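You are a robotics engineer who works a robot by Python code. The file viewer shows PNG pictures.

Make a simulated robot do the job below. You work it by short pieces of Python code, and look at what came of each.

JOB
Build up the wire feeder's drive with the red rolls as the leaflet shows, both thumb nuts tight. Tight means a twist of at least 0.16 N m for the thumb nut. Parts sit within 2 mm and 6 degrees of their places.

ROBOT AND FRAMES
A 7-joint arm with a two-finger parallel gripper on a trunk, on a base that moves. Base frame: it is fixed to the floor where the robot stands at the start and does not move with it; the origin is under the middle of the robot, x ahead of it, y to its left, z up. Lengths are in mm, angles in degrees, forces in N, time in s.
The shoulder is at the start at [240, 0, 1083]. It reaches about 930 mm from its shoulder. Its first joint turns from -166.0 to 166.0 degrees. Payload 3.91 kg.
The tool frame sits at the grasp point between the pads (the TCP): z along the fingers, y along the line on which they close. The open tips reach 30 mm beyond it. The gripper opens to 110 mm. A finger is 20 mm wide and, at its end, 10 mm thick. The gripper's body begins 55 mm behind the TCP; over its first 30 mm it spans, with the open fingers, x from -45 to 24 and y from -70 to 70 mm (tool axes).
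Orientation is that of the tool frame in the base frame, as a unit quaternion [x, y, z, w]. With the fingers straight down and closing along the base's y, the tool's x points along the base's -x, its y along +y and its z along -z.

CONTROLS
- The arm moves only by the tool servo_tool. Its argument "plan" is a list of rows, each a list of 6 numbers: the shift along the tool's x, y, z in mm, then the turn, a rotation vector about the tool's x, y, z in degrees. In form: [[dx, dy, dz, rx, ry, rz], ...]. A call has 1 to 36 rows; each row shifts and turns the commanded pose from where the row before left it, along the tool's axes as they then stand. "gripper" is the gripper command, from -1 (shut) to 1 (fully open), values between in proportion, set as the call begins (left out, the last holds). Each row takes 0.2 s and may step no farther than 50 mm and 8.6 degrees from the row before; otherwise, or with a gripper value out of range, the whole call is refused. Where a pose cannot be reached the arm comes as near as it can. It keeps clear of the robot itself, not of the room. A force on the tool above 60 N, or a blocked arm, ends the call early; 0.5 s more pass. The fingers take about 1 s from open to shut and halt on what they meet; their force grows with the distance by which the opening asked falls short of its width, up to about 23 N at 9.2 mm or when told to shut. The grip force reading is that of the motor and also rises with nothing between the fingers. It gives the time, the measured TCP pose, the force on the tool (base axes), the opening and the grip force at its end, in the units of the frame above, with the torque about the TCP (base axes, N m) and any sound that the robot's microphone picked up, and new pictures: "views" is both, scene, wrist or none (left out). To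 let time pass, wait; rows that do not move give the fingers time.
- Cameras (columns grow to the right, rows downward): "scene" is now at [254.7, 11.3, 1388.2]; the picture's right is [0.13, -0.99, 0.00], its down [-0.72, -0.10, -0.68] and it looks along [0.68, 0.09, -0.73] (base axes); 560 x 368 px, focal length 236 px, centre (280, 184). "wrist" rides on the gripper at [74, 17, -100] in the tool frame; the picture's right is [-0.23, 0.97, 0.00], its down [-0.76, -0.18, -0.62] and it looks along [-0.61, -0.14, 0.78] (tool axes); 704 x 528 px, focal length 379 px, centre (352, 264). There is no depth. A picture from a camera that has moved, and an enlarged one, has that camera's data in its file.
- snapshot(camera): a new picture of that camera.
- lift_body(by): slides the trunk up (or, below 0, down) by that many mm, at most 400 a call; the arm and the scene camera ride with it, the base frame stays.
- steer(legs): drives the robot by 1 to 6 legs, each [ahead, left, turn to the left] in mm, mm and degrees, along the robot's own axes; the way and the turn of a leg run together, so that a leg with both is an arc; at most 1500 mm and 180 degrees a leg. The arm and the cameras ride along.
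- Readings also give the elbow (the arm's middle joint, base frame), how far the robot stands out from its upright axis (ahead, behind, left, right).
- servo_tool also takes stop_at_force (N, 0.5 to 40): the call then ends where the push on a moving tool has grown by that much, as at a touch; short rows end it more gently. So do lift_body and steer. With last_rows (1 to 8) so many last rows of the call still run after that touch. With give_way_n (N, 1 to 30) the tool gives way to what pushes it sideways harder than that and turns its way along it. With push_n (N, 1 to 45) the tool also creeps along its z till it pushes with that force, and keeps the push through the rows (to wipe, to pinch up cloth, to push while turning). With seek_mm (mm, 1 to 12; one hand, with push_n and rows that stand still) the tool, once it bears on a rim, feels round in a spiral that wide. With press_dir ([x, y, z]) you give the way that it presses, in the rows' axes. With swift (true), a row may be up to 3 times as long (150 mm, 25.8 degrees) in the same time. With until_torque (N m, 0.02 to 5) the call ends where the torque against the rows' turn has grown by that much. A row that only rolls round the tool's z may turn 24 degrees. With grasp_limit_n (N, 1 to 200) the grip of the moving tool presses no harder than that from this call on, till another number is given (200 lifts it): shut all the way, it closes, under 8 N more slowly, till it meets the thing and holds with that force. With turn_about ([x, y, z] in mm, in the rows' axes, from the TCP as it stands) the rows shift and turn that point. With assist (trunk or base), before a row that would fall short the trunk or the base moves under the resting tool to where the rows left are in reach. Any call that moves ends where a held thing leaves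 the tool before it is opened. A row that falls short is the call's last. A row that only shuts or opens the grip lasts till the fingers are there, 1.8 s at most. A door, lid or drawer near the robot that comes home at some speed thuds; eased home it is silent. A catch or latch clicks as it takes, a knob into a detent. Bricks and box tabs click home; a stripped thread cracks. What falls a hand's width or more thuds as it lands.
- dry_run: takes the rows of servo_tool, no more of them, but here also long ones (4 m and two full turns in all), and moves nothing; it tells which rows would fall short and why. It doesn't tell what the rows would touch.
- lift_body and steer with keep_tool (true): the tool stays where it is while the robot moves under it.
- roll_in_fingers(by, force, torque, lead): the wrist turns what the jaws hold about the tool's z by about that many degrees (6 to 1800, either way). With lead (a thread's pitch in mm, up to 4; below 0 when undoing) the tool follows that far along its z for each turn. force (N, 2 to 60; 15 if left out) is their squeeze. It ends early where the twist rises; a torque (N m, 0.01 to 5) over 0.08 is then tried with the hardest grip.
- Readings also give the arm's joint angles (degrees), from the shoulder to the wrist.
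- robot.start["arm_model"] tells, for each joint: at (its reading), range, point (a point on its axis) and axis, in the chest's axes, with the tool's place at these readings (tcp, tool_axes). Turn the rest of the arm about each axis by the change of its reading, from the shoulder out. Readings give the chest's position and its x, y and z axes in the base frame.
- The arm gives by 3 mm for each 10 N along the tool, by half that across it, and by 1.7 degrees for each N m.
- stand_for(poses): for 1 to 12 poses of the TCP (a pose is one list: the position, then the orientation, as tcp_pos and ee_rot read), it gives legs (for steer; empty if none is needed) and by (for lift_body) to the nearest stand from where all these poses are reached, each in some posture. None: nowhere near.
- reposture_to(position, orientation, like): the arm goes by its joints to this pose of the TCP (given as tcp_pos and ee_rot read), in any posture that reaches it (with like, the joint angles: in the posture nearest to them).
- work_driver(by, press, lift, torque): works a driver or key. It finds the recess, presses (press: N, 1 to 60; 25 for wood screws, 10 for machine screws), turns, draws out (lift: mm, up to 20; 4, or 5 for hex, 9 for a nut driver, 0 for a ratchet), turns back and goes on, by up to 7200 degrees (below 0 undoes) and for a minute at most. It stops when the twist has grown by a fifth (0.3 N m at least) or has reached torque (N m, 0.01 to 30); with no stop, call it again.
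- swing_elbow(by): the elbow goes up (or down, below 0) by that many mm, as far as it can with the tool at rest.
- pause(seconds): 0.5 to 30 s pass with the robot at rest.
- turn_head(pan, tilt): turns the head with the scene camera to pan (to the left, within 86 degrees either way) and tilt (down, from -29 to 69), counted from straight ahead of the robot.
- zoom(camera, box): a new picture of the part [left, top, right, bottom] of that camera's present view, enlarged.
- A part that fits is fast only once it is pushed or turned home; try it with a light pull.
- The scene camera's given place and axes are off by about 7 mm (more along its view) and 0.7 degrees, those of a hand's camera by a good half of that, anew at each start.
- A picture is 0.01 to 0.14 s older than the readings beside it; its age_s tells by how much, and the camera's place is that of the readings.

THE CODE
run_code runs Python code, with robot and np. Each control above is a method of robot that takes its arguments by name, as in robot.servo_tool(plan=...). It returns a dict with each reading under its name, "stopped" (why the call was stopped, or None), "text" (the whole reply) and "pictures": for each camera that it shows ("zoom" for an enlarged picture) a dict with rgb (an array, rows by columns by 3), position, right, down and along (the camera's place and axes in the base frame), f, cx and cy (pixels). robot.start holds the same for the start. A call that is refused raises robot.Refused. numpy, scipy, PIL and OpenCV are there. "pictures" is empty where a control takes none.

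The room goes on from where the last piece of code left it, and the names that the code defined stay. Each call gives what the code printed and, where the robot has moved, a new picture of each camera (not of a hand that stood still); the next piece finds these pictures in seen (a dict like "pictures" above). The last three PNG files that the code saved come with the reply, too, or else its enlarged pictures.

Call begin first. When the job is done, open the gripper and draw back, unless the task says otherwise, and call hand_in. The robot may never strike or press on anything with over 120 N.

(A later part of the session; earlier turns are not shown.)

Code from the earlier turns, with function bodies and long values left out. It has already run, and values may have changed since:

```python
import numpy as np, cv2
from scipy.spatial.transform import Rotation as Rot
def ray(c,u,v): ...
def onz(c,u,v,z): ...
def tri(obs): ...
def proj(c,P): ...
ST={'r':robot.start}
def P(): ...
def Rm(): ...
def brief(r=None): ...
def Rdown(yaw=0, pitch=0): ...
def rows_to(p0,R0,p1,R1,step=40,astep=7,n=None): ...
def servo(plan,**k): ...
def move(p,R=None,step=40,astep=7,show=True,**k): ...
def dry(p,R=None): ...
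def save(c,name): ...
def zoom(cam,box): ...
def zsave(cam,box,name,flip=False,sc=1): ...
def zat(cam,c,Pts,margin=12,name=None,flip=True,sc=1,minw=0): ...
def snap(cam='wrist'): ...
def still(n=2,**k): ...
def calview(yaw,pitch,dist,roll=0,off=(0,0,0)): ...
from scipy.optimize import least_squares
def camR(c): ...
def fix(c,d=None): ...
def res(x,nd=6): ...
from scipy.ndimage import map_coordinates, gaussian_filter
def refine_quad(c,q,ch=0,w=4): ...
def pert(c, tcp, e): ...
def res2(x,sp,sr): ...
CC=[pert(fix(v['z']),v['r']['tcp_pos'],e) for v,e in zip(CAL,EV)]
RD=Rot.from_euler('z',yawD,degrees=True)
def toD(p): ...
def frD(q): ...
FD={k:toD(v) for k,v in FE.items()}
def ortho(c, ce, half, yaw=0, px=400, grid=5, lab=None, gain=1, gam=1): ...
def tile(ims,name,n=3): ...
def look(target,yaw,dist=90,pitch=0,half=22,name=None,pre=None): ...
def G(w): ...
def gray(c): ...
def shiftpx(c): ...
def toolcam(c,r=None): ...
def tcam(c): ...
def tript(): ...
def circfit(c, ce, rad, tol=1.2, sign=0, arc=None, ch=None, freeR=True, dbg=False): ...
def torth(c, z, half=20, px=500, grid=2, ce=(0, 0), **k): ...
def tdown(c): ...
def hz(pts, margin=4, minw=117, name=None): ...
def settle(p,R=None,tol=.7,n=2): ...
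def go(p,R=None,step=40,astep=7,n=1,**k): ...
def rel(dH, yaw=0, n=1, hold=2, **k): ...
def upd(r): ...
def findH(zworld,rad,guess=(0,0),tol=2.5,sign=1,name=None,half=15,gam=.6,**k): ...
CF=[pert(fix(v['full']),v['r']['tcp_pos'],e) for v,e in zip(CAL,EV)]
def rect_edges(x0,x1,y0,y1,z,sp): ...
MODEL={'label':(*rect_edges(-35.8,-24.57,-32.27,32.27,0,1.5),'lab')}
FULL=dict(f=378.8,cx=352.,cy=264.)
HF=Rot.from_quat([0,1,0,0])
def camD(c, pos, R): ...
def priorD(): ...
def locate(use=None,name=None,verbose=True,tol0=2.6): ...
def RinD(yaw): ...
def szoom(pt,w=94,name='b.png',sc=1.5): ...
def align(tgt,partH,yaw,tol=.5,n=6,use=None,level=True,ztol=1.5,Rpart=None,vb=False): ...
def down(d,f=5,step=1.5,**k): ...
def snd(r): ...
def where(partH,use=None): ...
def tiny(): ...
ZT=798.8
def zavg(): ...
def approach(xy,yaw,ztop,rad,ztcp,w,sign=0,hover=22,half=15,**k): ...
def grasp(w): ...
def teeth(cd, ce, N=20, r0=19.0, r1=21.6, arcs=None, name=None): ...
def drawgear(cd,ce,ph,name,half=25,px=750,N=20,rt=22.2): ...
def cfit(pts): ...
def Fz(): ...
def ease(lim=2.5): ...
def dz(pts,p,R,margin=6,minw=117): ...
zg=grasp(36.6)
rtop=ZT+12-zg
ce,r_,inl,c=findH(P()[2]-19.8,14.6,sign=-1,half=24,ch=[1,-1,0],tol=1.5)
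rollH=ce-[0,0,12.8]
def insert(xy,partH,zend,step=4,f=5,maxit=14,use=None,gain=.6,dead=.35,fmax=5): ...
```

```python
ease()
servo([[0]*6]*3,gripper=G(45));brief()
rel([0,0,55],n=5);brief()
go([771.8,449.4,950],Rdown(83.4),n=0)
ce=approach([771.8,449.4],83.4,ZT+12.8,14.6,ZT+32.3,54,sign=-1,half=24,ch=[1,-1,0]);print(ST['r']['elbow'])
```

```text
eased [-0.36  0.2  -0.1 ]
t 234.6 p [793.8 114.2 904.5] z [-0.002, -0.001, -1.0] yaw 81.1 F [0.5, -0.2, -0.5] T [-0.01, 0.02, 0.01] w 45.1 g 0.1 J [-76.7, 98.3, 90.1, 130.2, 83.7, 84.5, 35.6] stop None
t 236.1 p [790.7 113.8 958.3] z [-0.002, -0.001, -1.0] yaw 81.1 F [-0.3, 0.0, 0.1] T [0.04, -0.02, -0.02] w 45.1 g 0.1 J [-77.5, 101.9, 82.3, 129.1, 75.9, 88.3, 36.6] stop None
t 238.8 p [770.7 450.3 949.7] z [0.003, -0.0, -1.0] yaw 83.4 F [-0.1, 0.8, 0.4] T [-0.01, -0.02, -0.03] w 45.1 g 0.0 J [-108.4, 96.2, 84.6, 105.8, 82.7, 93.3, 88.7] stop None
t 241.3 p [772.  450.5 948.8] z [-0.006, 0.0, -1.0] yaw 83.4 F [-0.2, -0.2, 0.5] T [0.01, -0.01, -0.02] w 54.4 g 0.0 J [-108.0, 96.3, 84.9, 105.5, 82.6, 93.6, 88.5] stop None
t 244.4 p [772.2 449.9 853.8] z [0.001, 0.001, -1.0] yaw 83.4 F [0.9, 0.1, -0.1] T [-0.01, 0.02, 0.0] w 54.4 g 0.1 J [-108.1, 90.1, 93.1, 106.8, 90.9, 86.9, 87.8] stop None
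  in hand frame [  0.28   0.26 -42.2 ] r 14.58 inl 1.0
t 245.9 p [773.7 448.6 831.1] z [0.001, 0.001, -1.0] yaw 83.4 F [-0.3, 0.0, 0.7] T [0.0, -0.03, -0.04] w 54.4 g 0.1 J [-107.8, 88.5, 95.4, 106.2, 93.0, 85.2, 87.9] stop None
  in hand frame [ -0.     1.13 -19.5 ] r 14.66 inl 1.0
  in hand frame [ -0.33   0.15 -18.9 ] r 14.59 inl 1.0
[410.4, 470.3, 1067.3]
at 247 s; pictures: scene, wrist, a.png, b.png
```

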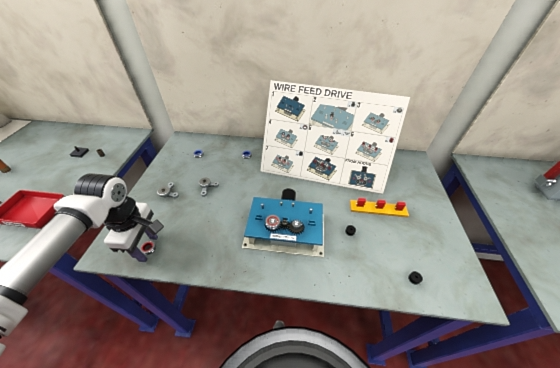

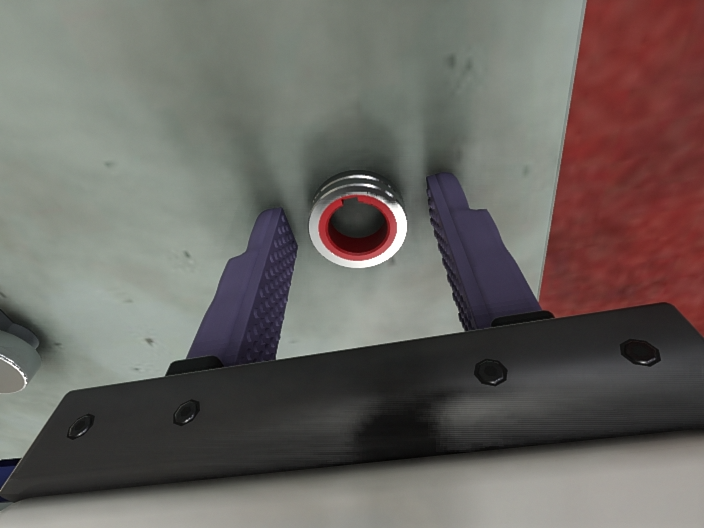

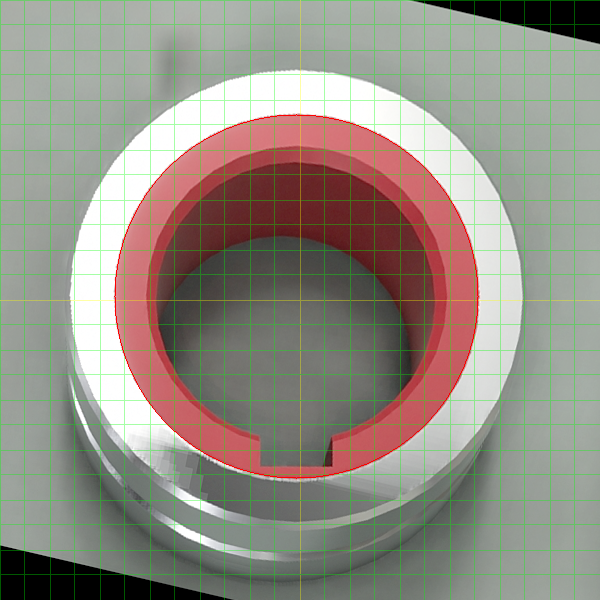

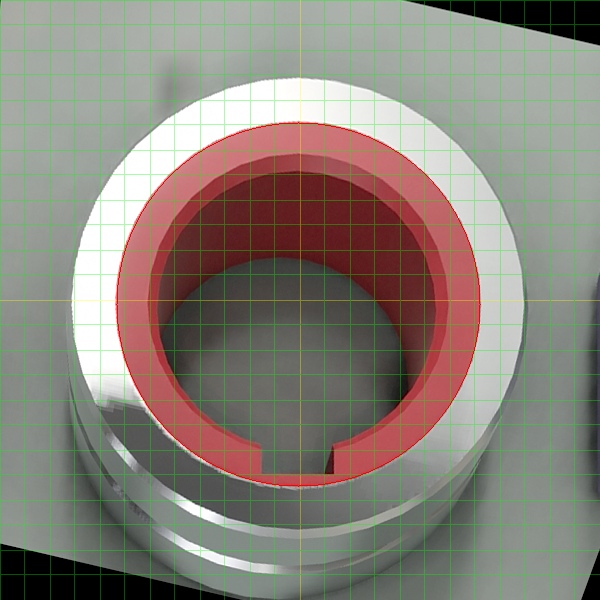

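```python
zg=grasp(36.6);rtop=ZT+12.8-zg
ce,r_,inl,c=findH(P()[2]+rtop,14.6,sign=-1,half=24,ch=[1,-1,0],tol=1.5)
rtop=-(99.5-ce[2])*14.58/r_+99.5
ce,r_,inl,c=findH(P()[2]+rtop,14.6,sign=-1,half=24,ch=[1,-1,0],tol=1.5,name='b.png')
rollH=ce-[0,0,12.8];print(rollH)
go([772,449,965],step=30,n=0)
go(frD([0,-30.3,92]),RinD(90),step=35)
p,R,e=align([0,-30.4,37],rollH,90,tol=1.5)
p,R,e=align([0,-30.4,25],rollH,90,tol=.6)
c=hz([[0,0,-25]],minw=150,name='a.png')
```

```text
t 248.8 p [773.1 449.1 830.5] z [0.003, 0.003, -1.0] yaw 83.8 F [0.6, 0.1, -0.1] T [0.02, 0.0, 0.01] w 36.1 g 22.9 J [-108.0, 88.5, 95.4, 106.4, 93.0, 85.1, 87.4] stop None
  z at grip [830.57 830.32 830.05 830.53 830.55]
t 250.6 p [773.2 449.2 848.8] z [0.003, 0.003, -1.0] yaw 83.8 F [-0.4, -0.4, -0.7] T [0.01, -0.03, 0.02] w 36.1 g 23.2 J [-108.1, 89.9, 93.8, 106.7, 91.3, 86.3, 87.4] stop None
  in hand frame [ -0.37   0.24 -18.8 ] r 14.58 inl 1.0
  in hand frame [ -0.37   0.24 -18.8 ] r 14.58 inl 1.0
[ -0.37   0.24 -31.6 ]
t 252.4 p [773.9 447.8 962. ] z [0.003, 0.003, -1.0] yaw 83.8 F [-0.3, 0.5, -0.5] T [-0.06, 0.02, 0.0] w 36.1 g 22.9 J [-108.0, 98.2, 83.3, 105.1, 80.4, 94.1, 88.0] stop None
t 256.6 p [782.8  55.4 954.9] z [0.002, -0.006, -1.0] yaw 80.9 F [-0.1, -0.3, -0.5] T [0.04, 0.01, -0.03] w 36.1 g 22.9 J [-69.2, 105.3, 83.1, 130.0, 73.9, 85.2, 27.8] stop None
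  loc [  0.39 -28.67  92.72] yaw 90.15 lean [0.   0.43] corr [-0.73  0.36 -1.16 -0.12  0.19 -0.07] {'label': 48, 'sM': 21, 'sL': 54, 'sR': 53} rms 0.06
  err [ -0.14  -1.12 -24.12] ang [-0.   -0.43 -0.15]
  err [-0.64 -0.46 -0.99] ang [ 0.08 -0.45 -0.11]
  loc [  0.84 -29.32  69.58] yaw 90.11 lean [-0.08  0.44] corr [ 0.36 -0.5  -0.29 -0.13  0.11 -0.11] {'label': 39, 'sM': 6, 'sL': 54, 'sR': 53} rms 0.07
  err [ -0.64  -0.46 -12.98] ang [ 0.07 -0.44 -0.11]
  err [0.17 0.45 1.03] ang [-0.02 -0.46 -0.12]
at 259 s; pictures: scene, wrist, b.png, a.png
```

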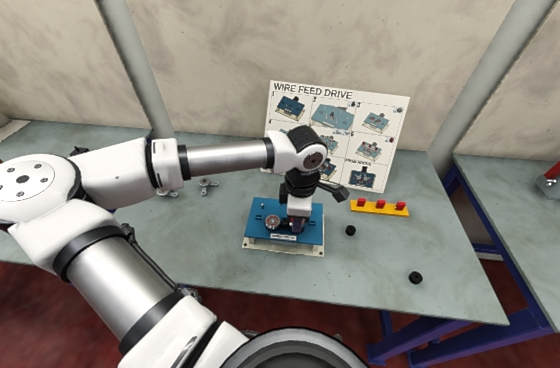

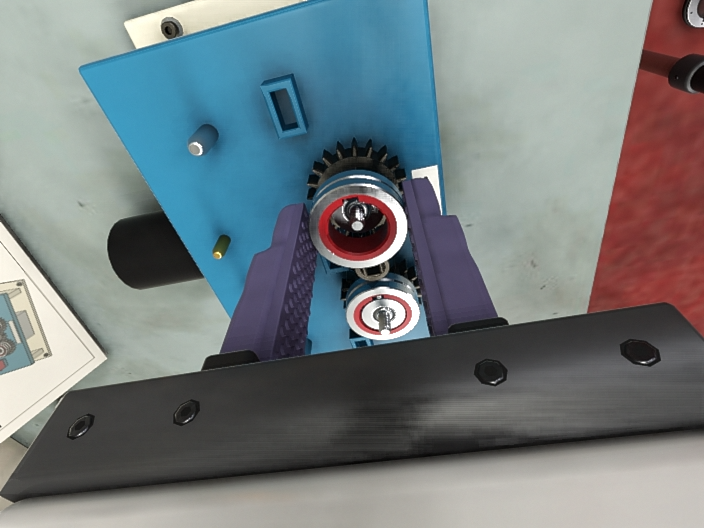

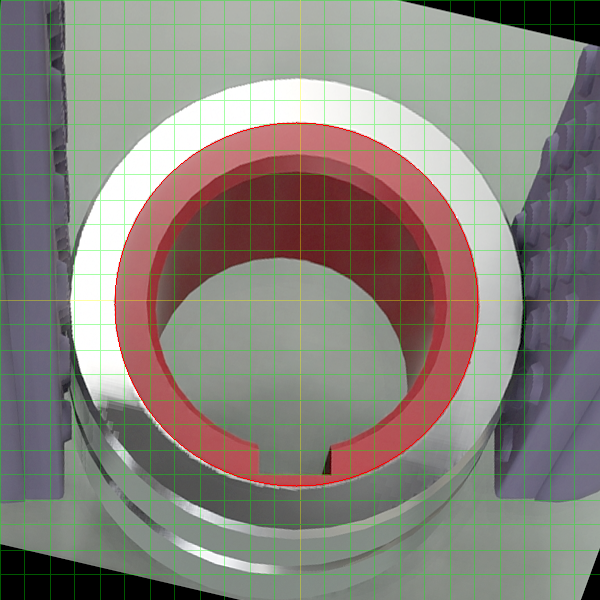

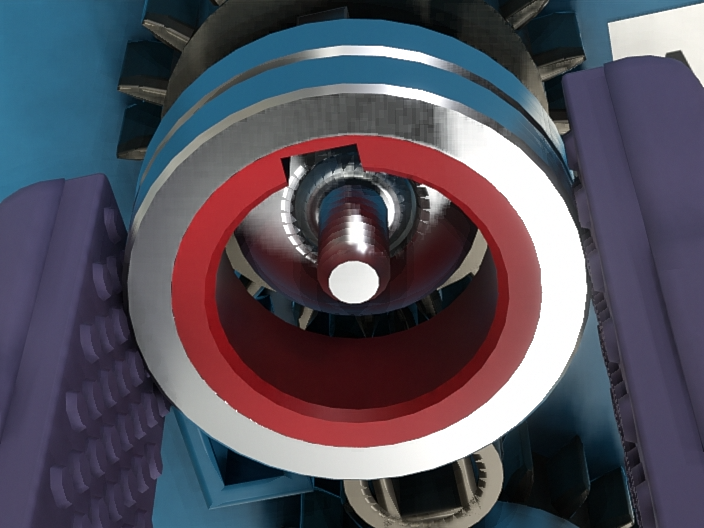

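```python
q=insert([0,-30.4],rollH,8.0)
c=hz([[0,0,-25]],minw=150,name='a.png')
```

```text
part [ -0.16 -30.85  23.97] yaw 90.1 F [ 0.18 -0.35 -0.48] T [0.03, -0.03, 0.02] 
  part [ -0.09 -29.71  20.7 ] yaw 90.1 F [ 0.02 -0.03 -0.79] T [-0.02, -0.03, 0.01] 
  part [  0.02 -30.78  16.63] yaw 90.1 F [ 0.05 -0.04 -0.57] T [0.01, -0.02, -0.05] 
  part [ -0.79 -30.87  11.91] yaw 90.1 F [-0.01  0.08 -0.57] T [0.01, -0.01, 0.01] 
  part [  0.3  -30.73   9.27] yaw 90.1 F [ 0.04 -0.81  2.7 ] T [0.06, 0.01, 0.01] 
  part [  0.25 -30.78   9.27] yaw 90.1 F [-0.31  0.49  7.52] T [0.01, 0.02, -0.05] STOP
at 267 s; pictures: scene, wrist, a.png
```

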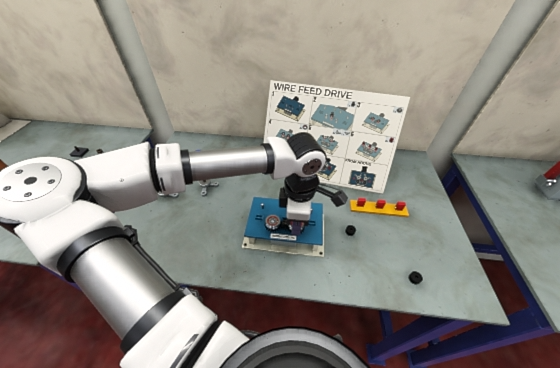

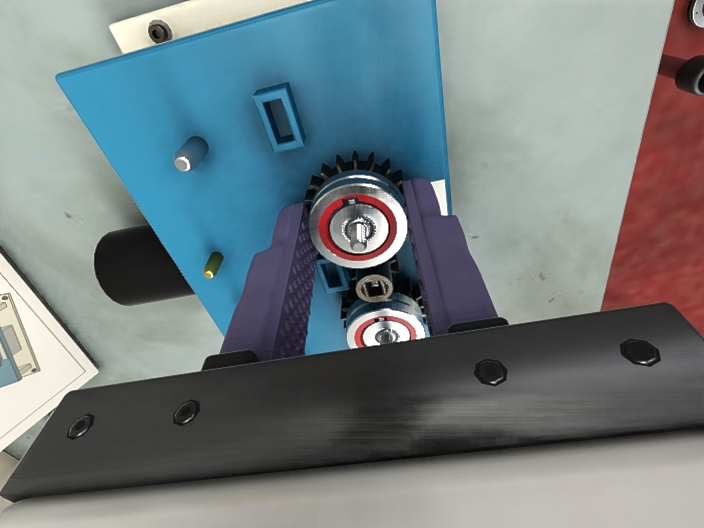

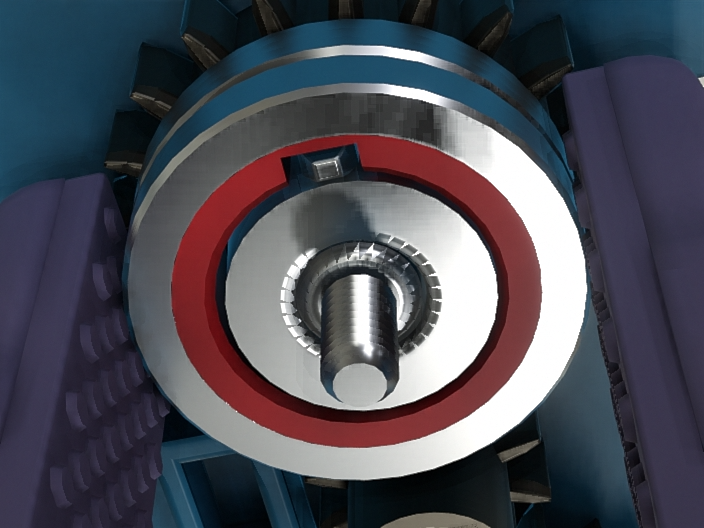

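```python
ease()
servo([[0]*6]*3,gripper=G(45));brief()
rel([0,0,60],n=5);brief()
servo([[0]*6],gripper=1)
go([930,340,960],Rdown(60),n=0)
go([990,330,925],Rdown(60),n=0)
A1=fix(snap())
```

```text
eased [ 0.29 -0.3  -0.54]
t 269.1 p [782.9  53.6 904.2] z [0.002, -0.006, -1.0] yaw 80.9 F [1.0, 0.6, 0.5] T [0.02, 0.0, 0.05] w 45.2 g 0.0 J [-67.9, 102.4, 90.3, 131.3, 80.8, 81.5, 26.2] stop None
t 270.6 p [783.   53.5 963.3] z [0.002, -0.006, -1.0] yaw 80.9 F [0.5, -0.6, 0.1] T [0.0, 0.01, 0.01] w 45.2 g 0.1 J [-68.9, 106.1, 81.9, 129.3, 72.5, 85.8, 28.0] stop None
t 274.8 p [932.5 339.3 961. ] z [-0.002, 0.003, -1.0] yaw 60.0 F [-0.3, 0.9, 0.0] T [-0.01, 0.01, 0.02] w 109.8 g 0.0 J [-79.9, 99.0, 86.3, 89.0, 81.3, 93.9, 100.2] stop None
t 276.2 p [987.5 330.5 925.9] z [0.002, 0.001, -1.0] yaw 60.0 F [0.6, -1.3, 0.6] T [0.01, -0.01, 0.0] w 109.8 g 0.0 J [-70.8, 96.1, 89.8, 77.4, 84.2, 91.4, 103.2] stop None
at 276 s; pictures: scene, wrist
```

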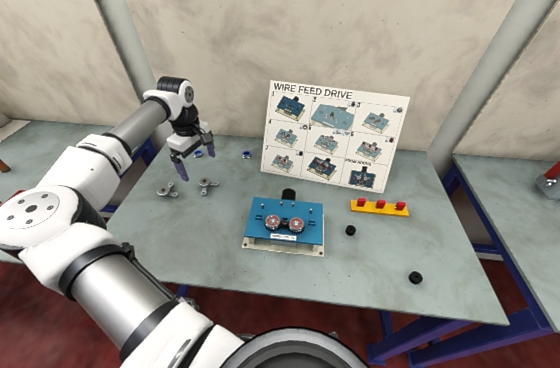

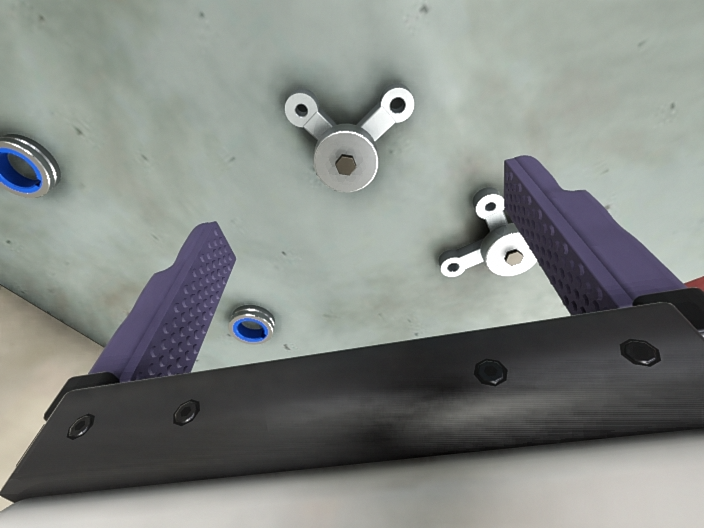

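```python
t1=onz(A1,348,135,ZT+12);print(t1)
def lookw(target,yaw,dist,half,name=None,pitch=0):
    R=Rdown(yaw,pitch);p=np.array(target,float)-R.apply([0,0,dist])
    go(p,R,n=0);c=fix(snap());t=np.array(target,float)
    z=zat('wrist',c,[t+half*np.array([np.cos(a),np.sin(a),0]) for a in np.arange(0,6.28,.5)],2)
    if name: save(z,name)
    return fix(z)
AV=[lookw(t1,60,80,42,'a.png'),lookw(t1,170,80,42,'b.png')]
```

```text
[988.67 325.85 810.8 ]
t 277.5 p [990.7 326.  891.3] z [0.003, -0.001, -1.0] yaw 59.8 F [0.3, 0.0, 0.3] T [-0.01, 0.0, -0.01] w 109.8 g 0.1 J [-70.4, 93.6, 91.9, 77.9, 86.2, 88.8, 102.5] stop None
t 281.6 p [986.8 326.8 890.6] z [-0.004, 0.0, -1.0] yaw 169.9 F [-0.3, 0.1, -0.6] T [0.0, 0.01, 0.0] w 109.8 g 0.1 J [-70.5, 95.6, 94.0, 78.1, 83.7, 87.5, -7.4] stop None
at 282 s; pictures: scene, wrist, a.png, b.png
```

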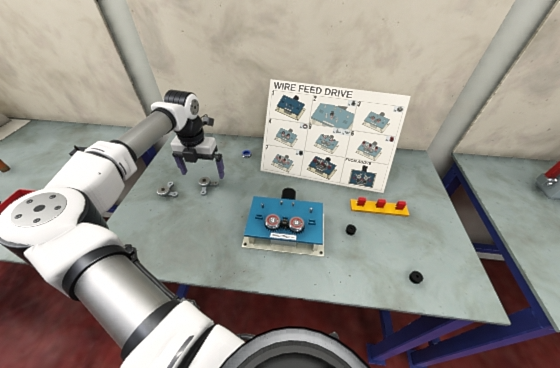

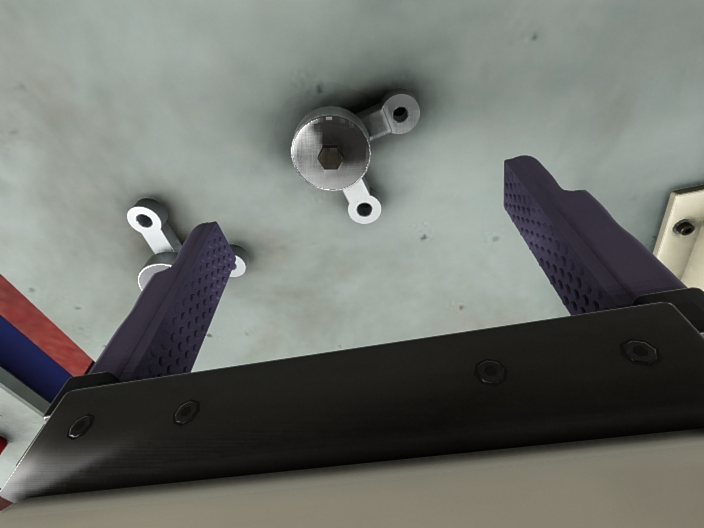

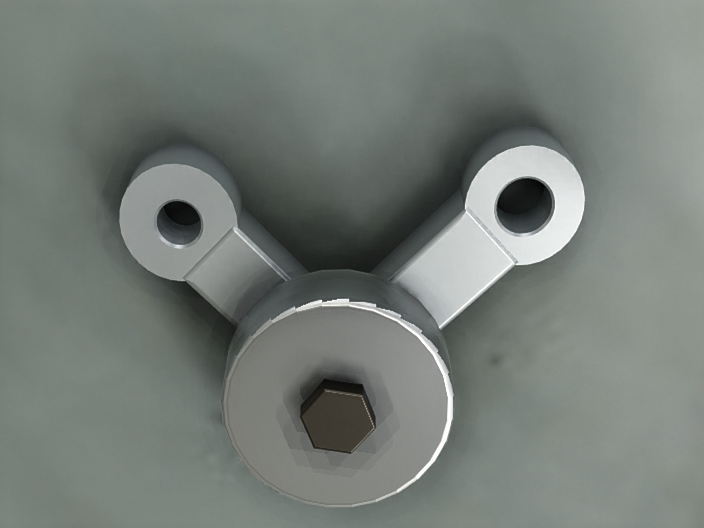

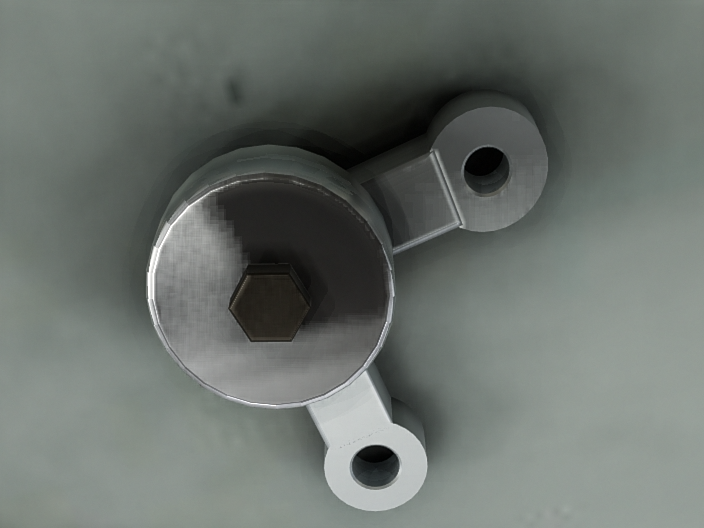

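```python
eS,e=tri([(AV[0],179,223),(AV[1],487,170)]);print('small',eS,e)
eB,e=tri([(AV[0],525,206),(AV[1],376,467)]);print('big',eB,e)
ro,e=tri([(AV[0],338,406),(AV[1],270,294)]);print('roller',ro,e)
hx,e=tri([(AV[0],337.5,421),(AV[1],269,308)]);print('hex',hx,e)
print('spot',tri([(AV[0],495,360),(AV[1],235,92)]))
for c in AV:
    a=circfit(c,[*eS[:2],ZT+9],8,1.5);b=circfit(c,[*eB[:2],ZT+9],8,1.5);print(a,b,np.linalg.norm(a[0]-b[0]))
print('pins',np.linalg.norm((FD['pL']-FD['bL'])[:2]),np.linalg.norm((FD['pR']-FD['bR'])[:2]))
tile([ortho(c,[*(eS+eB+ro)[:2]/3,ZT+9],40,0,520,5,gam=.8) for c in AV],'a.png',2)
```

```text
small [999.36 299.47 809.93] [0.24, 0.24]
big [959.45 333.29 810.09] [0.27, 0.27]
roller [998.77 334.35 821.16] [0.36, 0.36]
hex [998.73 334.24 826.26] [0.38, 0.38]
spot (array([1001.04,  356.39,  753.04]), [20.36, 20.36])
(array([1000.32,  299.67,  807.8 ]), 9.07, 0.78) (array([959.93, 333.92, 807.8 ]), 9.07, 0.79) 52.9550714887955
(array([998.44, 299.81, 807.8 ]), 9.07, 0.76) (array([958.06, 334.06, 807.8 ]), 9.07, 0.78) 52.94043871731853
pins 52.88120013229642 52.840050041417605
at 282 s; pictures: a.png
```

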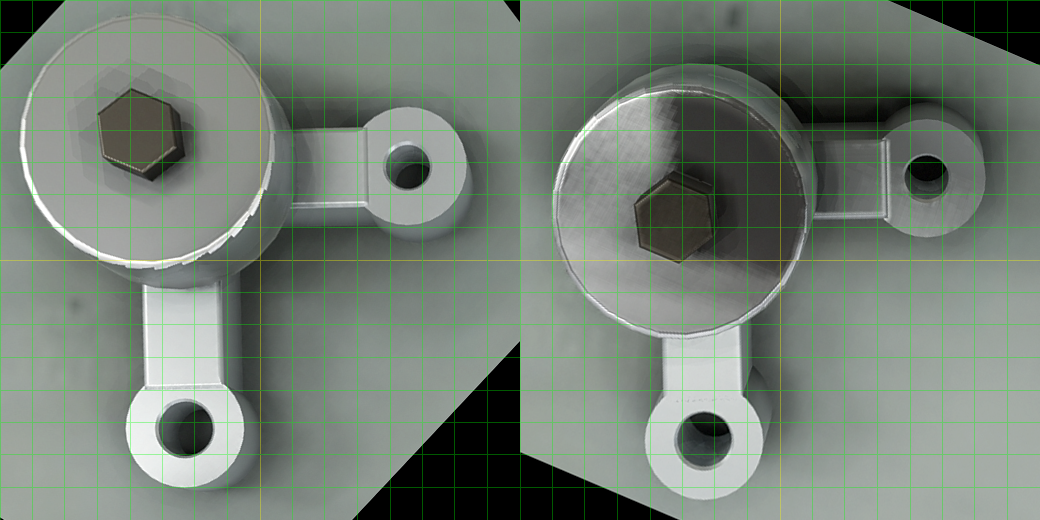

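```python
a_t=np.degrees(np.arctan2(*(eS-eB)[[1,0]]));a_d=np.degrees(np.arctan2(*(FD['bR']-FD['pR'])[[1,0]]))
print(a_t,a_d,'pick yaw',180+a_t-a_d)
Rt=Rot.from_euler('z',a_d-a_t,degrees=True);print('roller in drive',FD['pR']+Rt.apply(ro-eB))
for c in AV: print(circfit(c,[*ro[:2],ZT+22],17.5,1.5))
ce=approach(ro[:2],180+a_t-a_d,ZT+22,17.4,ZT+42.5,54,half=26)
```

```text
-40.28217814531436 72.25690010985414 pick yaw 67.4609217448315
roller in drive [ 38.19 -30.75  27.67]
(array([999.35, 334.64, 820.8 ]), 18.16, 0.67)
(array([998.24, 335.11, 820.8 ]), 17.88, 0.68)
t 287.4 p [997.3 335.  891.6] z [0.001, -0.009, -1.0] yaw 67.2 F [0.0, 0.3, -0.7] T [0.0, 0.0, -0.01] w 54.1 g 0.1 J [-69.3, 93.9, 92.1, 74.5, 85.3, 88.9, 97.6] stop None
t 289.5 p [998.  334.1 863.5] z [-0.001, 0.002, -1.0] yaw 67.7 F [0.8, -0.4, 1.9] T [0.0, 0.04, 0.01] w 54.1 g 0.0 J [-69.0, 92.1, 93.9, 74.6, 87.1, 86.8, 96.6] stop None
  in hand frame [  0.86  -0.24 -42.7 ] r 18.19 inl 0.56
t 290.9 p [999.6 335.6 841.7] z [-0.001, 0.002, -1.0] yaw 67.7 F [0.4, -0.1, 0.5] T [0.05, -0.03, 0.0] w 54.1 g 0.0 J [-68.8, 90.5, 95.2, 74.2, 88.3, 85.2, 96.8] stop None
  in hand frame [  0.74  -0.91 -20.9 ] r 17.89 inl 0.61
  in hand frame [ -0.72  -1.24 -20.3 ] r 17.79 inl 0.55
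  in hand frame [ -0.28   0.47 -20.7 ] r 18.23 inl 0.62
at 292 s; pictures: scene, wrist, a.png, b.png
```

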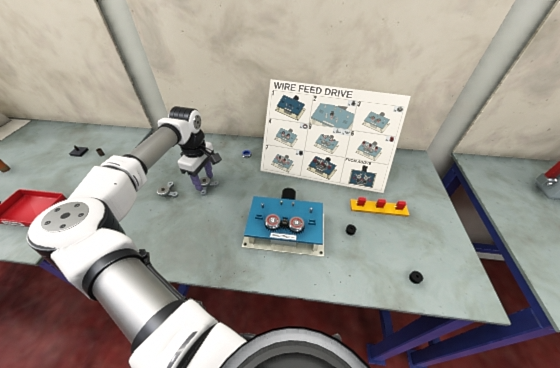

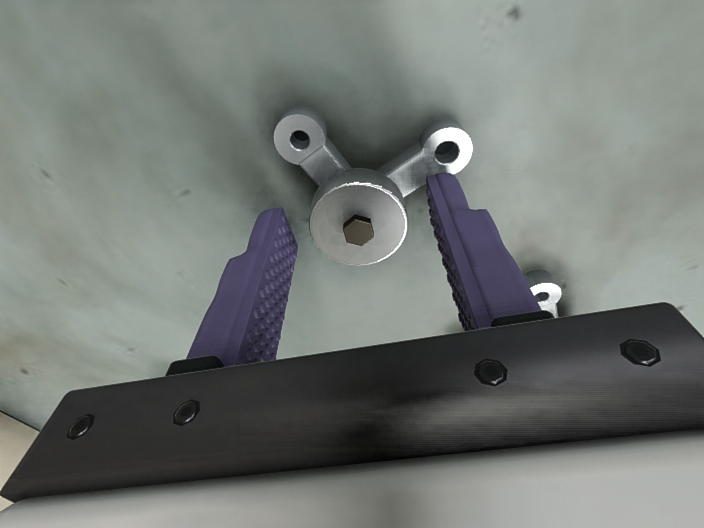

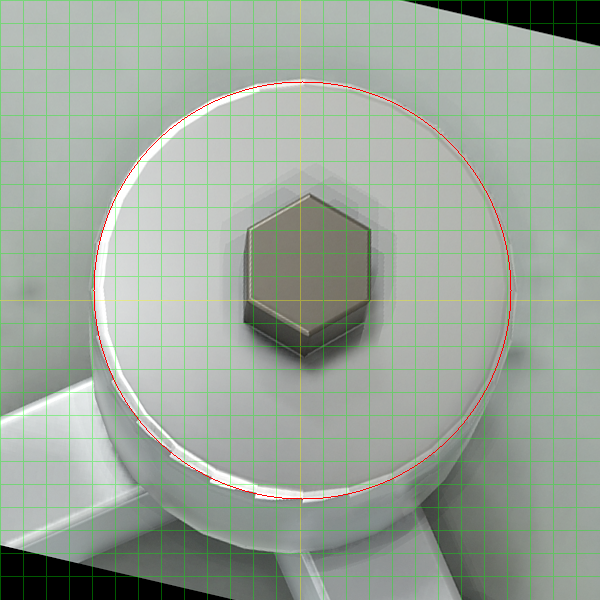

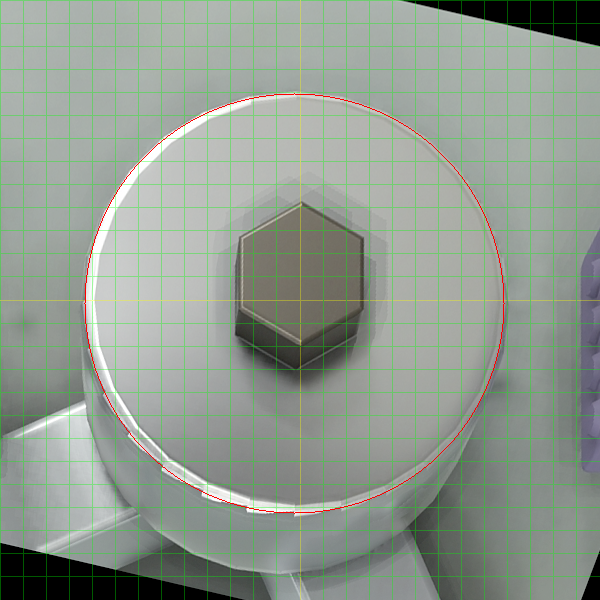

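```python
zg=grasp(36.6);abot=ZT-zg
def eyes(zeye,gS,gB,name='a.png'):
    out=[];ims=[]
    for g in(gS,gB):
        c=hz([[g[0],g[1],zeye]],minw=117);cd=tdown(c)
        ce,r_,inl=circfit(cd,[g[0],g[1],zeye],8.95,2.0);print('  eye',ce,r_,inl);out.append(ce)
        im=ortho(cd,ce,12,0,480,2,gam=.8);cv2.circle(im,(240,240),int(r_*20),(255,0,0),1);ims.append(im)
    tile(ims,name,2);print('  spacing',np.linalg.norm(out[0]-out[1]));return out
Rh=Rot.from_euler('z',-67.46,degrees=True)
gS=Rh.apply(eS-ro);gB=Rh.apply(eB-ro);print(gS,gB,abot)
hS,hB=eyes(abot+10,gS,gB)
```

```text
t 294.5 p [999.6 334.6 841.6] z [-0.002, 0.003, -1.0] yaw 67.3 F [0.0, 0.4, -0.8] T [-0.03, 0.0, -0.02] w 35.9 g 22.9 J [-68.5, 90.5, 95.2, 73.7, 88.2, 85.3, 97.3] stop None
  z at grip [841.38 841.96 840.43 841.16 839.9 ]
t 296.3 p [1001.   334.7  858. ] z [-0.002, 0.003, -1.0] yaw 67.3 F [-0.1, 0.8, -1.7] T [-0.01, -0.02, -0.01] w 35.9 g 22.7 J [-68.5, 91.8, 94.3, 73.9, 87.2, 86.6, 97.2] stop None
[-32.   -13.92 -11.23] [-16.06  35.9  -11.07] -42.167441016395514
  eye [-33.27 -13.63 -32.17] 9.0 0.58
  eye [-17.05  36.44 -32.17] 9.0 0.78
  spacing 52.627497533691994
at 296 s; pictures: scene, wrist, a.png
```

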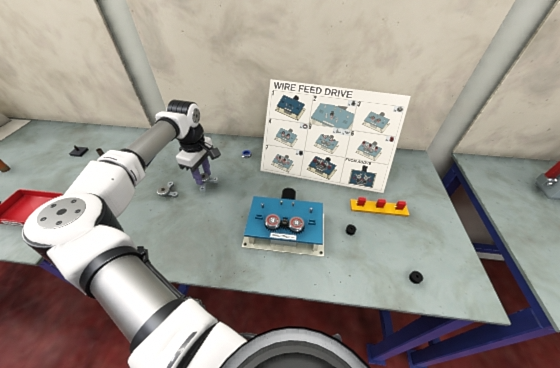

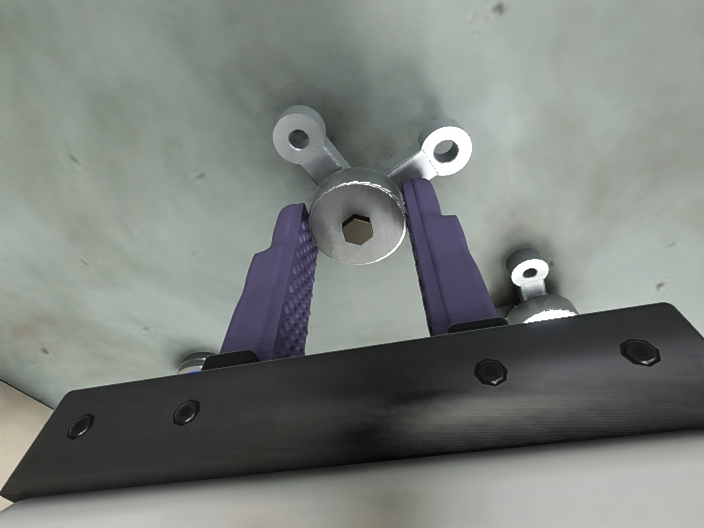

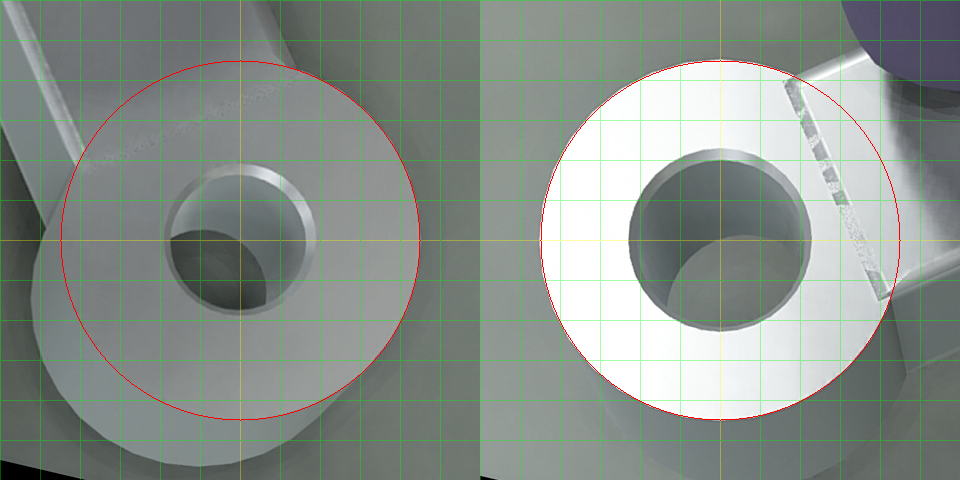

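```python
hS,hB=eyes(-32.4,hS,hB,'b.png')
def armplan(hS,hB,pS,pB):
    yaw=np.degrees(np.arctan2(*(pS-pB)[[1,0]])-np.arctan2(*(hS-hB)[[1,0]]))%360
    return (hS+hB)/2-[0,0,10],(pS+pB)[:2]/2,yaw
PS={'R':np.array([70.35,-16.38,0]),'L':np.array([70.35,16.38,0])};PB={'R':np.array([54.32,-66.75,0]),'L':np.array([54.32,66.75,0])}
armH,axy,ayaw=armplan(hS,hB,PS['R'],PB['R']);print(armH,axy,ayaw)
go([990,335,965],step=30,n=0)
go(frD([38,-10,105]),RinD(90),step=35,n=0)
go(frD([38,-30.5,100]),RinD(ayaw),step=35)
p,R=locate(name='a.png')
RING={}
for nm,y in(('rL',30.5),('rR',-30.5)):
    cd=dz([[0,y,22]],p,R,minw=130);RING[nm]=circfit(cd,[0,y,21.9],14.58,1.5,sign=-1,ch=[1,-1,0]);print(RING[nm])
```

```text
eye [-33.17 -13.68 -32.4 ] 9.03 0.57
  eye [-16.95  36.47 -32.4 ] 9.02 0.78
  spacing 52.71062130932273
[-25.06  11.4  -42.4 ] [ 62.33 -41.56] 180.27232935491148
t 297.9 p [988.8 333.  967. ] z [-0.002, 0.003, -1.0] yaw 67.3 F [0.2, -0.9, -1.3] T [-0.01, -0.01, 0.02] w 35.9 g 22.7 J [-70.1, 100.0, 88.2, 74.9, 80.9, 94.4, 97.0] stop None
t 300.8 p [823.7  68.3 965.4] z [0.0, 0.0, -1.0] yaw 80.9 F [0.5, -0.9, -1.3] T [0.0, -0.04, -0.03] w 35.9 g 22.9 J [-67.9, 105.8, 83.1, 122.1, 73.1, 87.4, 34.1] stop None
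t 305.1 p [818.5  48.2 961. ] z [0.004, -0.0, -1.0] yaw 171.2 F [-0.2, 0.4, -1.0] T [0.0, -0.01, 0.02] w 35.9 g 22.9 J [-65.5, 109.9, 86.1, 122.8, 71.3, 82.3, -58.2] stop None
  loc [ 38.03 -30.43  99.14] yaw -179.47 lean [-0.26  0.03] corr [ 0.52 -0.07 -0.83 -0.05 -0.03  0.05] {'sM': 25, 'sL': 54, 'sR': 7} rms 0.04
(array([ 1.27, 30.78, 21.9 ]), 14.58, 0.44)
(array([  0.18, -30.1 ,  21.9 ]), 14.41, 0.38)
at 305 s; pictures: scene, wrist, b.png, a.png
```

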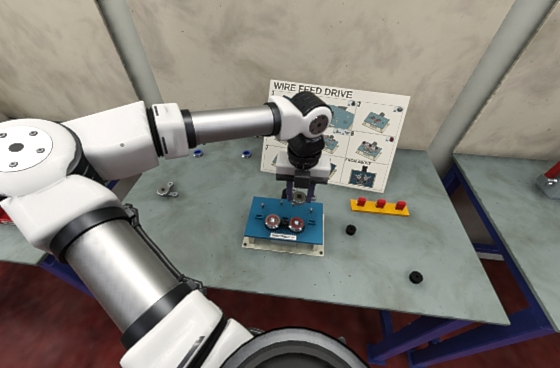

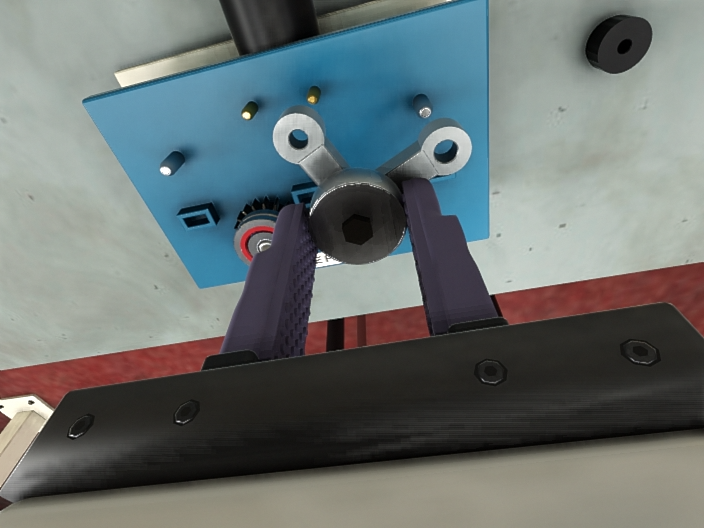

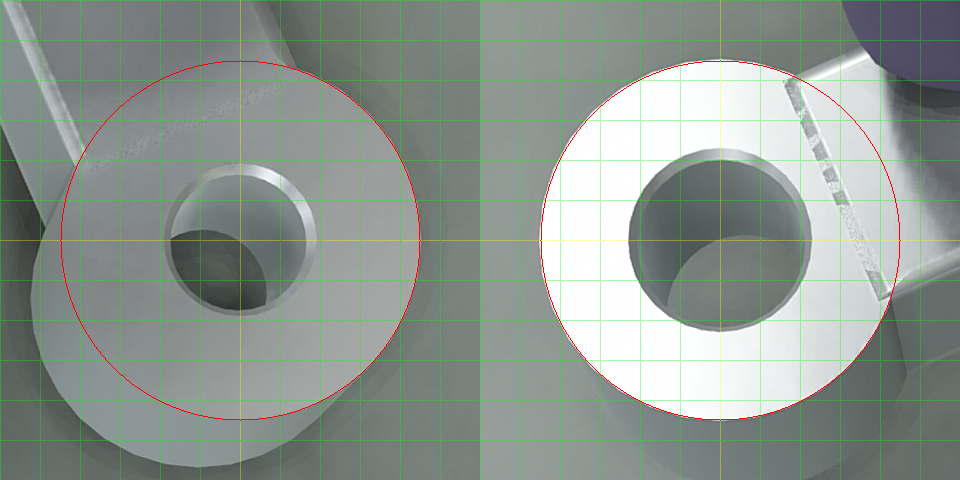

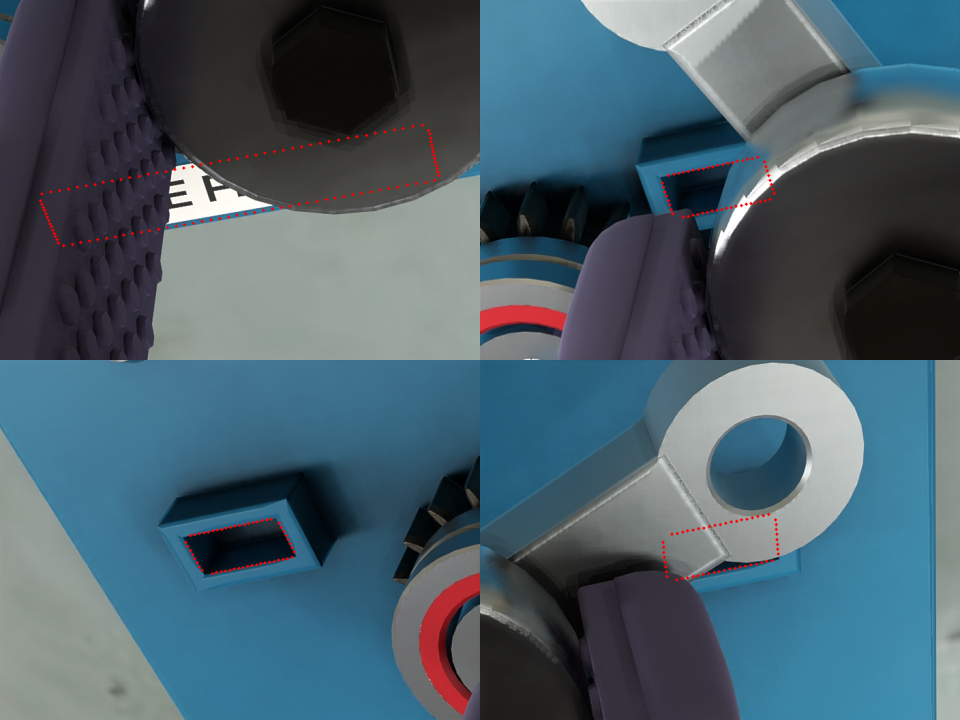

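```python
def pinview(p,R,name='a.png',which=('pL','bL','bR','pR')):
    ims=[]
    for nm in which:
        g=(PB if nm[0]=='p' else PS)[nm[1]]+[0,0,16.45 if nm[0]=='p' else 13.2]
        cd=dz([g],p,R);ims.append(ortho(cd,g,6,0,250,1,lab=nm,gam=.8))
    tile(ims,name,len(which))
pinview(p,R)
# plate side silhouettes in the calibration views
def edge_off(c,Ps,N,tol=2.5):
    im=gaussian_filter(np.asarray(c['rgb']).astype(float),(.7,.7,0));k=np.linspace(-tol,tol,101);out=[]
    for q in Ps:
        uv=proj(c,frD(q+k[:,None]*np.array(N)))
        if uv.min()<3 or uv[:,0].max()>700 or uv[:,1].max()>524: continue
        v=map_coordinates(im[...,0],[uv[:,1]-.5,uv[:,0]-.5],order=1);g=np.gradient(v)
        if g.max()>1.5 and v[-1]>110: out.append(k[g.argmax()])
    return (round(float(np.median(out)),2),len(out)) if out else None
for i in range(7):
    for cs in(CF,CC):
        print(i,toD(cs[i]['position']),edge_off(cs[i],[np.array([x,99.3,0]) for x in range(-30,85,5)],[0,1,0]),edge_off(cs[i],[np.array([x,-99.3,0]) for x in range(-30,85,5)],[0,-1,0]),edge_off(cs[i],[np.array([91,y,0]) for y in range(-90,90,5)],[1,0,0]),edge_off(cs[i],[np.array([-37,y,0]) for y in range(-90,90,5)],[-1,0,0]))
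```

```text
0 [-73.25  19.34 237.87] (0.65, 16) (0.15, 23) (0.18, 22) (2.3, 35)
0 [-73.25  19.34 237.87] None (0.1, 6) (0.2, 11) (2.4, 16)
1 [-66.    19.14 189.79] (0.5, 16) (-0.17, 14) (-0.1, 25) (2.4, 32)
1 [-66.    19.14 189.79] None None (-0.05, 12) (2.35, 15)
2 [-133.05   18.68  164.97] (0.45, 14) (-0.27, 22) (-0.72, 20) None
2 [-133.05   18.68  164.97] None (-0.4, 3) (-0.7, 17) None
3 [-46.14  59.34 202.5 ] (0.8, 9) (-0.2, 19) (0.2, 21) (1.4, 28)
3 [-46.14  59.34 202.5 ] (0.9, 1) (-0.15, 11) (0.25, 12) (1.45, 24)
4 [-60.74 -32.17 200.9 ] (-0.35, 16) (0.35, 19) (-0.25, 19) (2.0, 27)
4 [-60.74 -32.17 200.9 ] (-0.25, 9) (0.35, 17) (-0.05, 11) (2.15, 18)
5 [ -9.64 -71.42 201.67] (-0.27, 22) None (0.3, 23) (0.9, 28)
5 [ -9.64 -71.42 201.67] (-0.25, 5) None (0.33, 20) (0.9, 28)
6 [ 71.95 -38.61 202.18] (-0.07, 20) (0.6, 9) (1.15, 10) (0.23, 36)
6 [ 71.95 -38.61 202.18] (-0.05, 23) None (1.18, 8) (0.15, 30)
at 305 s; pictures: a.png
```

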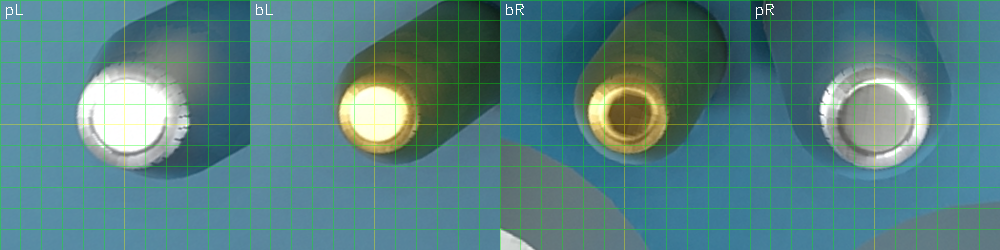

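```python
PIN={}
for nm in('pL','bL','bR','pR'):
    g=(PB if nm[0]=='p' else PS)[nm[1]]+[.4,0,16.2 if nm[0]=='p' else 13.0]
    cd=dz([g],p,R);ce,r_,inl=circfit(cd,g,2.6 if nm[0]=='p' else 1.9,.5,sign=-1,ch=[1,0,0]);print(nm,ce,r_,inl);PIN[nm]=(ce,r_)
def circ_edges(ce,r,n=36):
    a=np.arange(n)*2*np.pi/n;N=np.stack([np.cos(a),np.sin(a),0*a],1);return np.array(ce)+r*N,N
def locate(use=None,name=None,verbose=True,tol0=2.6):
    p0,R0=priorD();use=use or USE;Z={}
    for nm in use:
        Ps,Ns,kind=MODEL[nm];uv=proj(camD(FULL,p0,R0),Ps)
        ok=(uv[:,0]>5)&(uv[:,0]<699)&(uv[:,1]>5)&(uv[:,1]<380)
        if ok.mean()>.3: Z[nm]=zat('wrist',camD(FULL,p0,R0),Ps[ok],10,minw=117)
    x=np.zeros(6)
    pose=lambda x:(p0+x[:3],Rot.from_rotvec(np.radians(x[3:]))*R0)
    for tol in(tol0,1.3,.8,.6,.4):
        data=[]
        for nm,c in Z.items():
            Ps,Ns,kind=MODEL[nm]
            if kind=='pin' and tol>1: continue
            cd=camD(c,*pose(x));im=gaussian_filter(np.asarray(c['rgb']).astype(float),(1,1,0))
            k=np.linspace(-tol,tol,int(tol*40)+1)
            uv=proj(cd,(Ps[:,None]+Ns[:,None]*k[None,:,None]).reshape(-1,3))
            v=np.stack([map_coordinates(im[...,j],[uv[:,1]-.5,uv[:,0]-.5],order=1,cval=np.nan) for j in range(3)],-1).reshape(len(Ps),len(k),3)
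            if kind in('lab','pin'): g=-np.gradient(v[...,0],axis=1)
            elif kind=='red': g=-np.gradient(v[...,0]-v[...,1],axis=1)
            else: g=np.gradient(v[...,2],axis=1)
            g=np.nan_to_num(g,nan=-99);j=g.argmax(1);s_=k[j]
            Pe=Ps+Ns*s_[:,None];uv=proj(cd,Pe)
            def col(off):
                q=proj(cd,Pe+Ns*off);return np.stack([map_coordinates(im[...,j],[q[:,1]-.5,q[:,0]-.5],order=1,cval=0) for j in range(3)],-1)
            o=col(.5);i=col(-.5)
            isblue=lambda o:(o[:,2]>1.35*o[:,0])&(o[:,1]>1.2*o[:,0])&(o[:,2]>25)
            good=(j>0)&(j<len(k)-1)
            if kind=='lab': good&=isblue(o)&(i[:,0]>1.6*o[:,0])&(i[:,0]>80)
            elif kind=='sock': good&=isblue(o)&(i[:,2]<.75*o[:,2])
            elif kind=='red': good&=(i[:,0]>1.8*i[:,1])&(o[:,0]<1.3*o[:,1])&(o[:,2]<1.25*o[:,1])
            elif kind=='pin':
                good&=(col(-.2)[:,0]>1.3*col(.3)[:,0])
                if good.mean()<.5 or isblue(col(3.5)).mean()<.4: good[:]=False
            if good.sum()>8:
                T=np.cross([0,0,1],Ns[good]);a=proj(cd,Ps[good]+T*.5)-proj(cd,Ps[good]-T*.5);sc=np.linalg.norm(a,axis=1)
                n2=np.stack([-a[:,1],a[:,0]],1)/sc[:,None]**2
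                data.append((nm,c,Ps[good],uv[good],n2))
        def f(x):
            out=[np.sum((proj(camD(c,*pose(x)),Pm)-uv)*n2,1)/.25 for nm,c,Pm,uv,n2 in data]
            r=np.concatenate(out) if out else np.zeros(0)
            sc=max(tol*.8,.6);r=np.sign(r)*sc*np.sqrt(np.log1p((r/sc)**2))
            return np.r_[r,x[:3]/.8,x[3:]/.17]
        s=least_squares(f,x);x=s.x
    p,R=pose(x)
    yaw=np.degrees(np.arctan2(*R.apply([1,0,0])[[1,0]]));up=R.apply([0,0,1])
    if verbose: print('  loc',p,'yaw %.2f'%yaw,'lean',np.degrees(up[:2]),'corr',x,{d[0]:len(d[2]) for d in data},'rms %.2f'%(np.sqrt(np.mean(s.fun[:-6]**2))*.25 if data else -1))
    if name:
        ims=[]
        for nm,c in Z.items():
            im=np.asarray(c['rgb']).astype(np.uint8).copy()
            for u in proj(camD(c,p,R),MODEL[nm][0]):cv2.circle(im,(int(u[0]),int(u[1])),2,(255,0,0),-1)
            ims.append(cv2.resize(im,(352,264),interpolation=cv2.INTER_AREA))
        tile(ims,name,3)
    return p,R
for nm,(ce,r_) in PIN.items(): MODEL[nm]=(*circ_edges(ce,r_),'pin')
USE=['label','sM','sL','sR','pL','bL','bR','pR']
p,R=locate()
armH,axy,ayaw=armplan(hS,hB,PIN['bR'][0],PIN['pR'][0]);print(armH,axy,ayaw)
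p,R,e=align([*axy,30],armH,ayaw,tol=1.0,vb=True)
pinview(p,R)
```

```text
pL [54.7  66.54 16.2 ] 2.6 0.87
bL [70.85 16.23 13.  ] 1.9 1.0
bR [ 70.84 -16.5   13.  ] 1.89 0.99
pR [ 54.71 -66.75  16.2 ] 2.57 0.94
  loc [ 38.04 -30.42  99.14] yaw -179.47 lean [-0.26  0.03] corr [ 0.52 -0.06 -0.84 -0.05 -0.03  0.05] {'sM': 25, 'sL': 54, 'pL': 34, 'bL': 26, 'bR': 31, 'pR': 31} rms 0.06
[-25.06  11.4  -42.4 ] [ 62.77 -41.63] 180.12567070384262
  loc [ 38.03 -30.43  99.13] yaw -179.48 lean [-0.25  0.03] corr [ 0.52 -0.07 -0.85 -0.05 -0.03  0.05] {'sM': 25, 'sL': 54, 'pL': 34, 'bL': 26, 'bR': 31, 'pR': 31} rms 0.05
  err [ -0.61  -0.01 -26.85] ang [-0.03 -0.25 -0.4 ]
  loc [ 38.91 -32.6   74.43] yaw -179.44 lean [0.02 0.09] corr [-0.05  0.36 -0.15 -0.11  0.24  0.09] {'label': 31, 'sL': 54, 'sR': 30, 'pL': 32, 'bL': 23} rms 0.09
  err [-1.29  2.19 -2.04] ang [-0.09  0.02 -0.43]
  loc [ 36.95 -28.22  71.49] yaw -179.43 lean [0.17 0.08] corr [-0.55  0.21 -0.39 -0.1   0.4   0.1 ] {'label': 34, 'sL': 54, 'sR': 45, 'pL': 29, 'bL': 25} rms 0.11
  err [ 0.78 -2.2   0.97] ang [-0.08  0.18 -0.44]
  loc [ 37.13 -30.7   71.58] yaw -179.46 lean [0.11 0.09] corr [-0.86  0.08 -0.4  -0.11  0.34  0.07] {'label': 30, 'sL': 54, 'sR': 40, 'pL': 30, 'bL': 25} rms 0.10
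  err [0.55 0.31 0.85] ang [-0.09  0.11 -0.42]
at 308 s; pictures: scene, wrist, a.png
```

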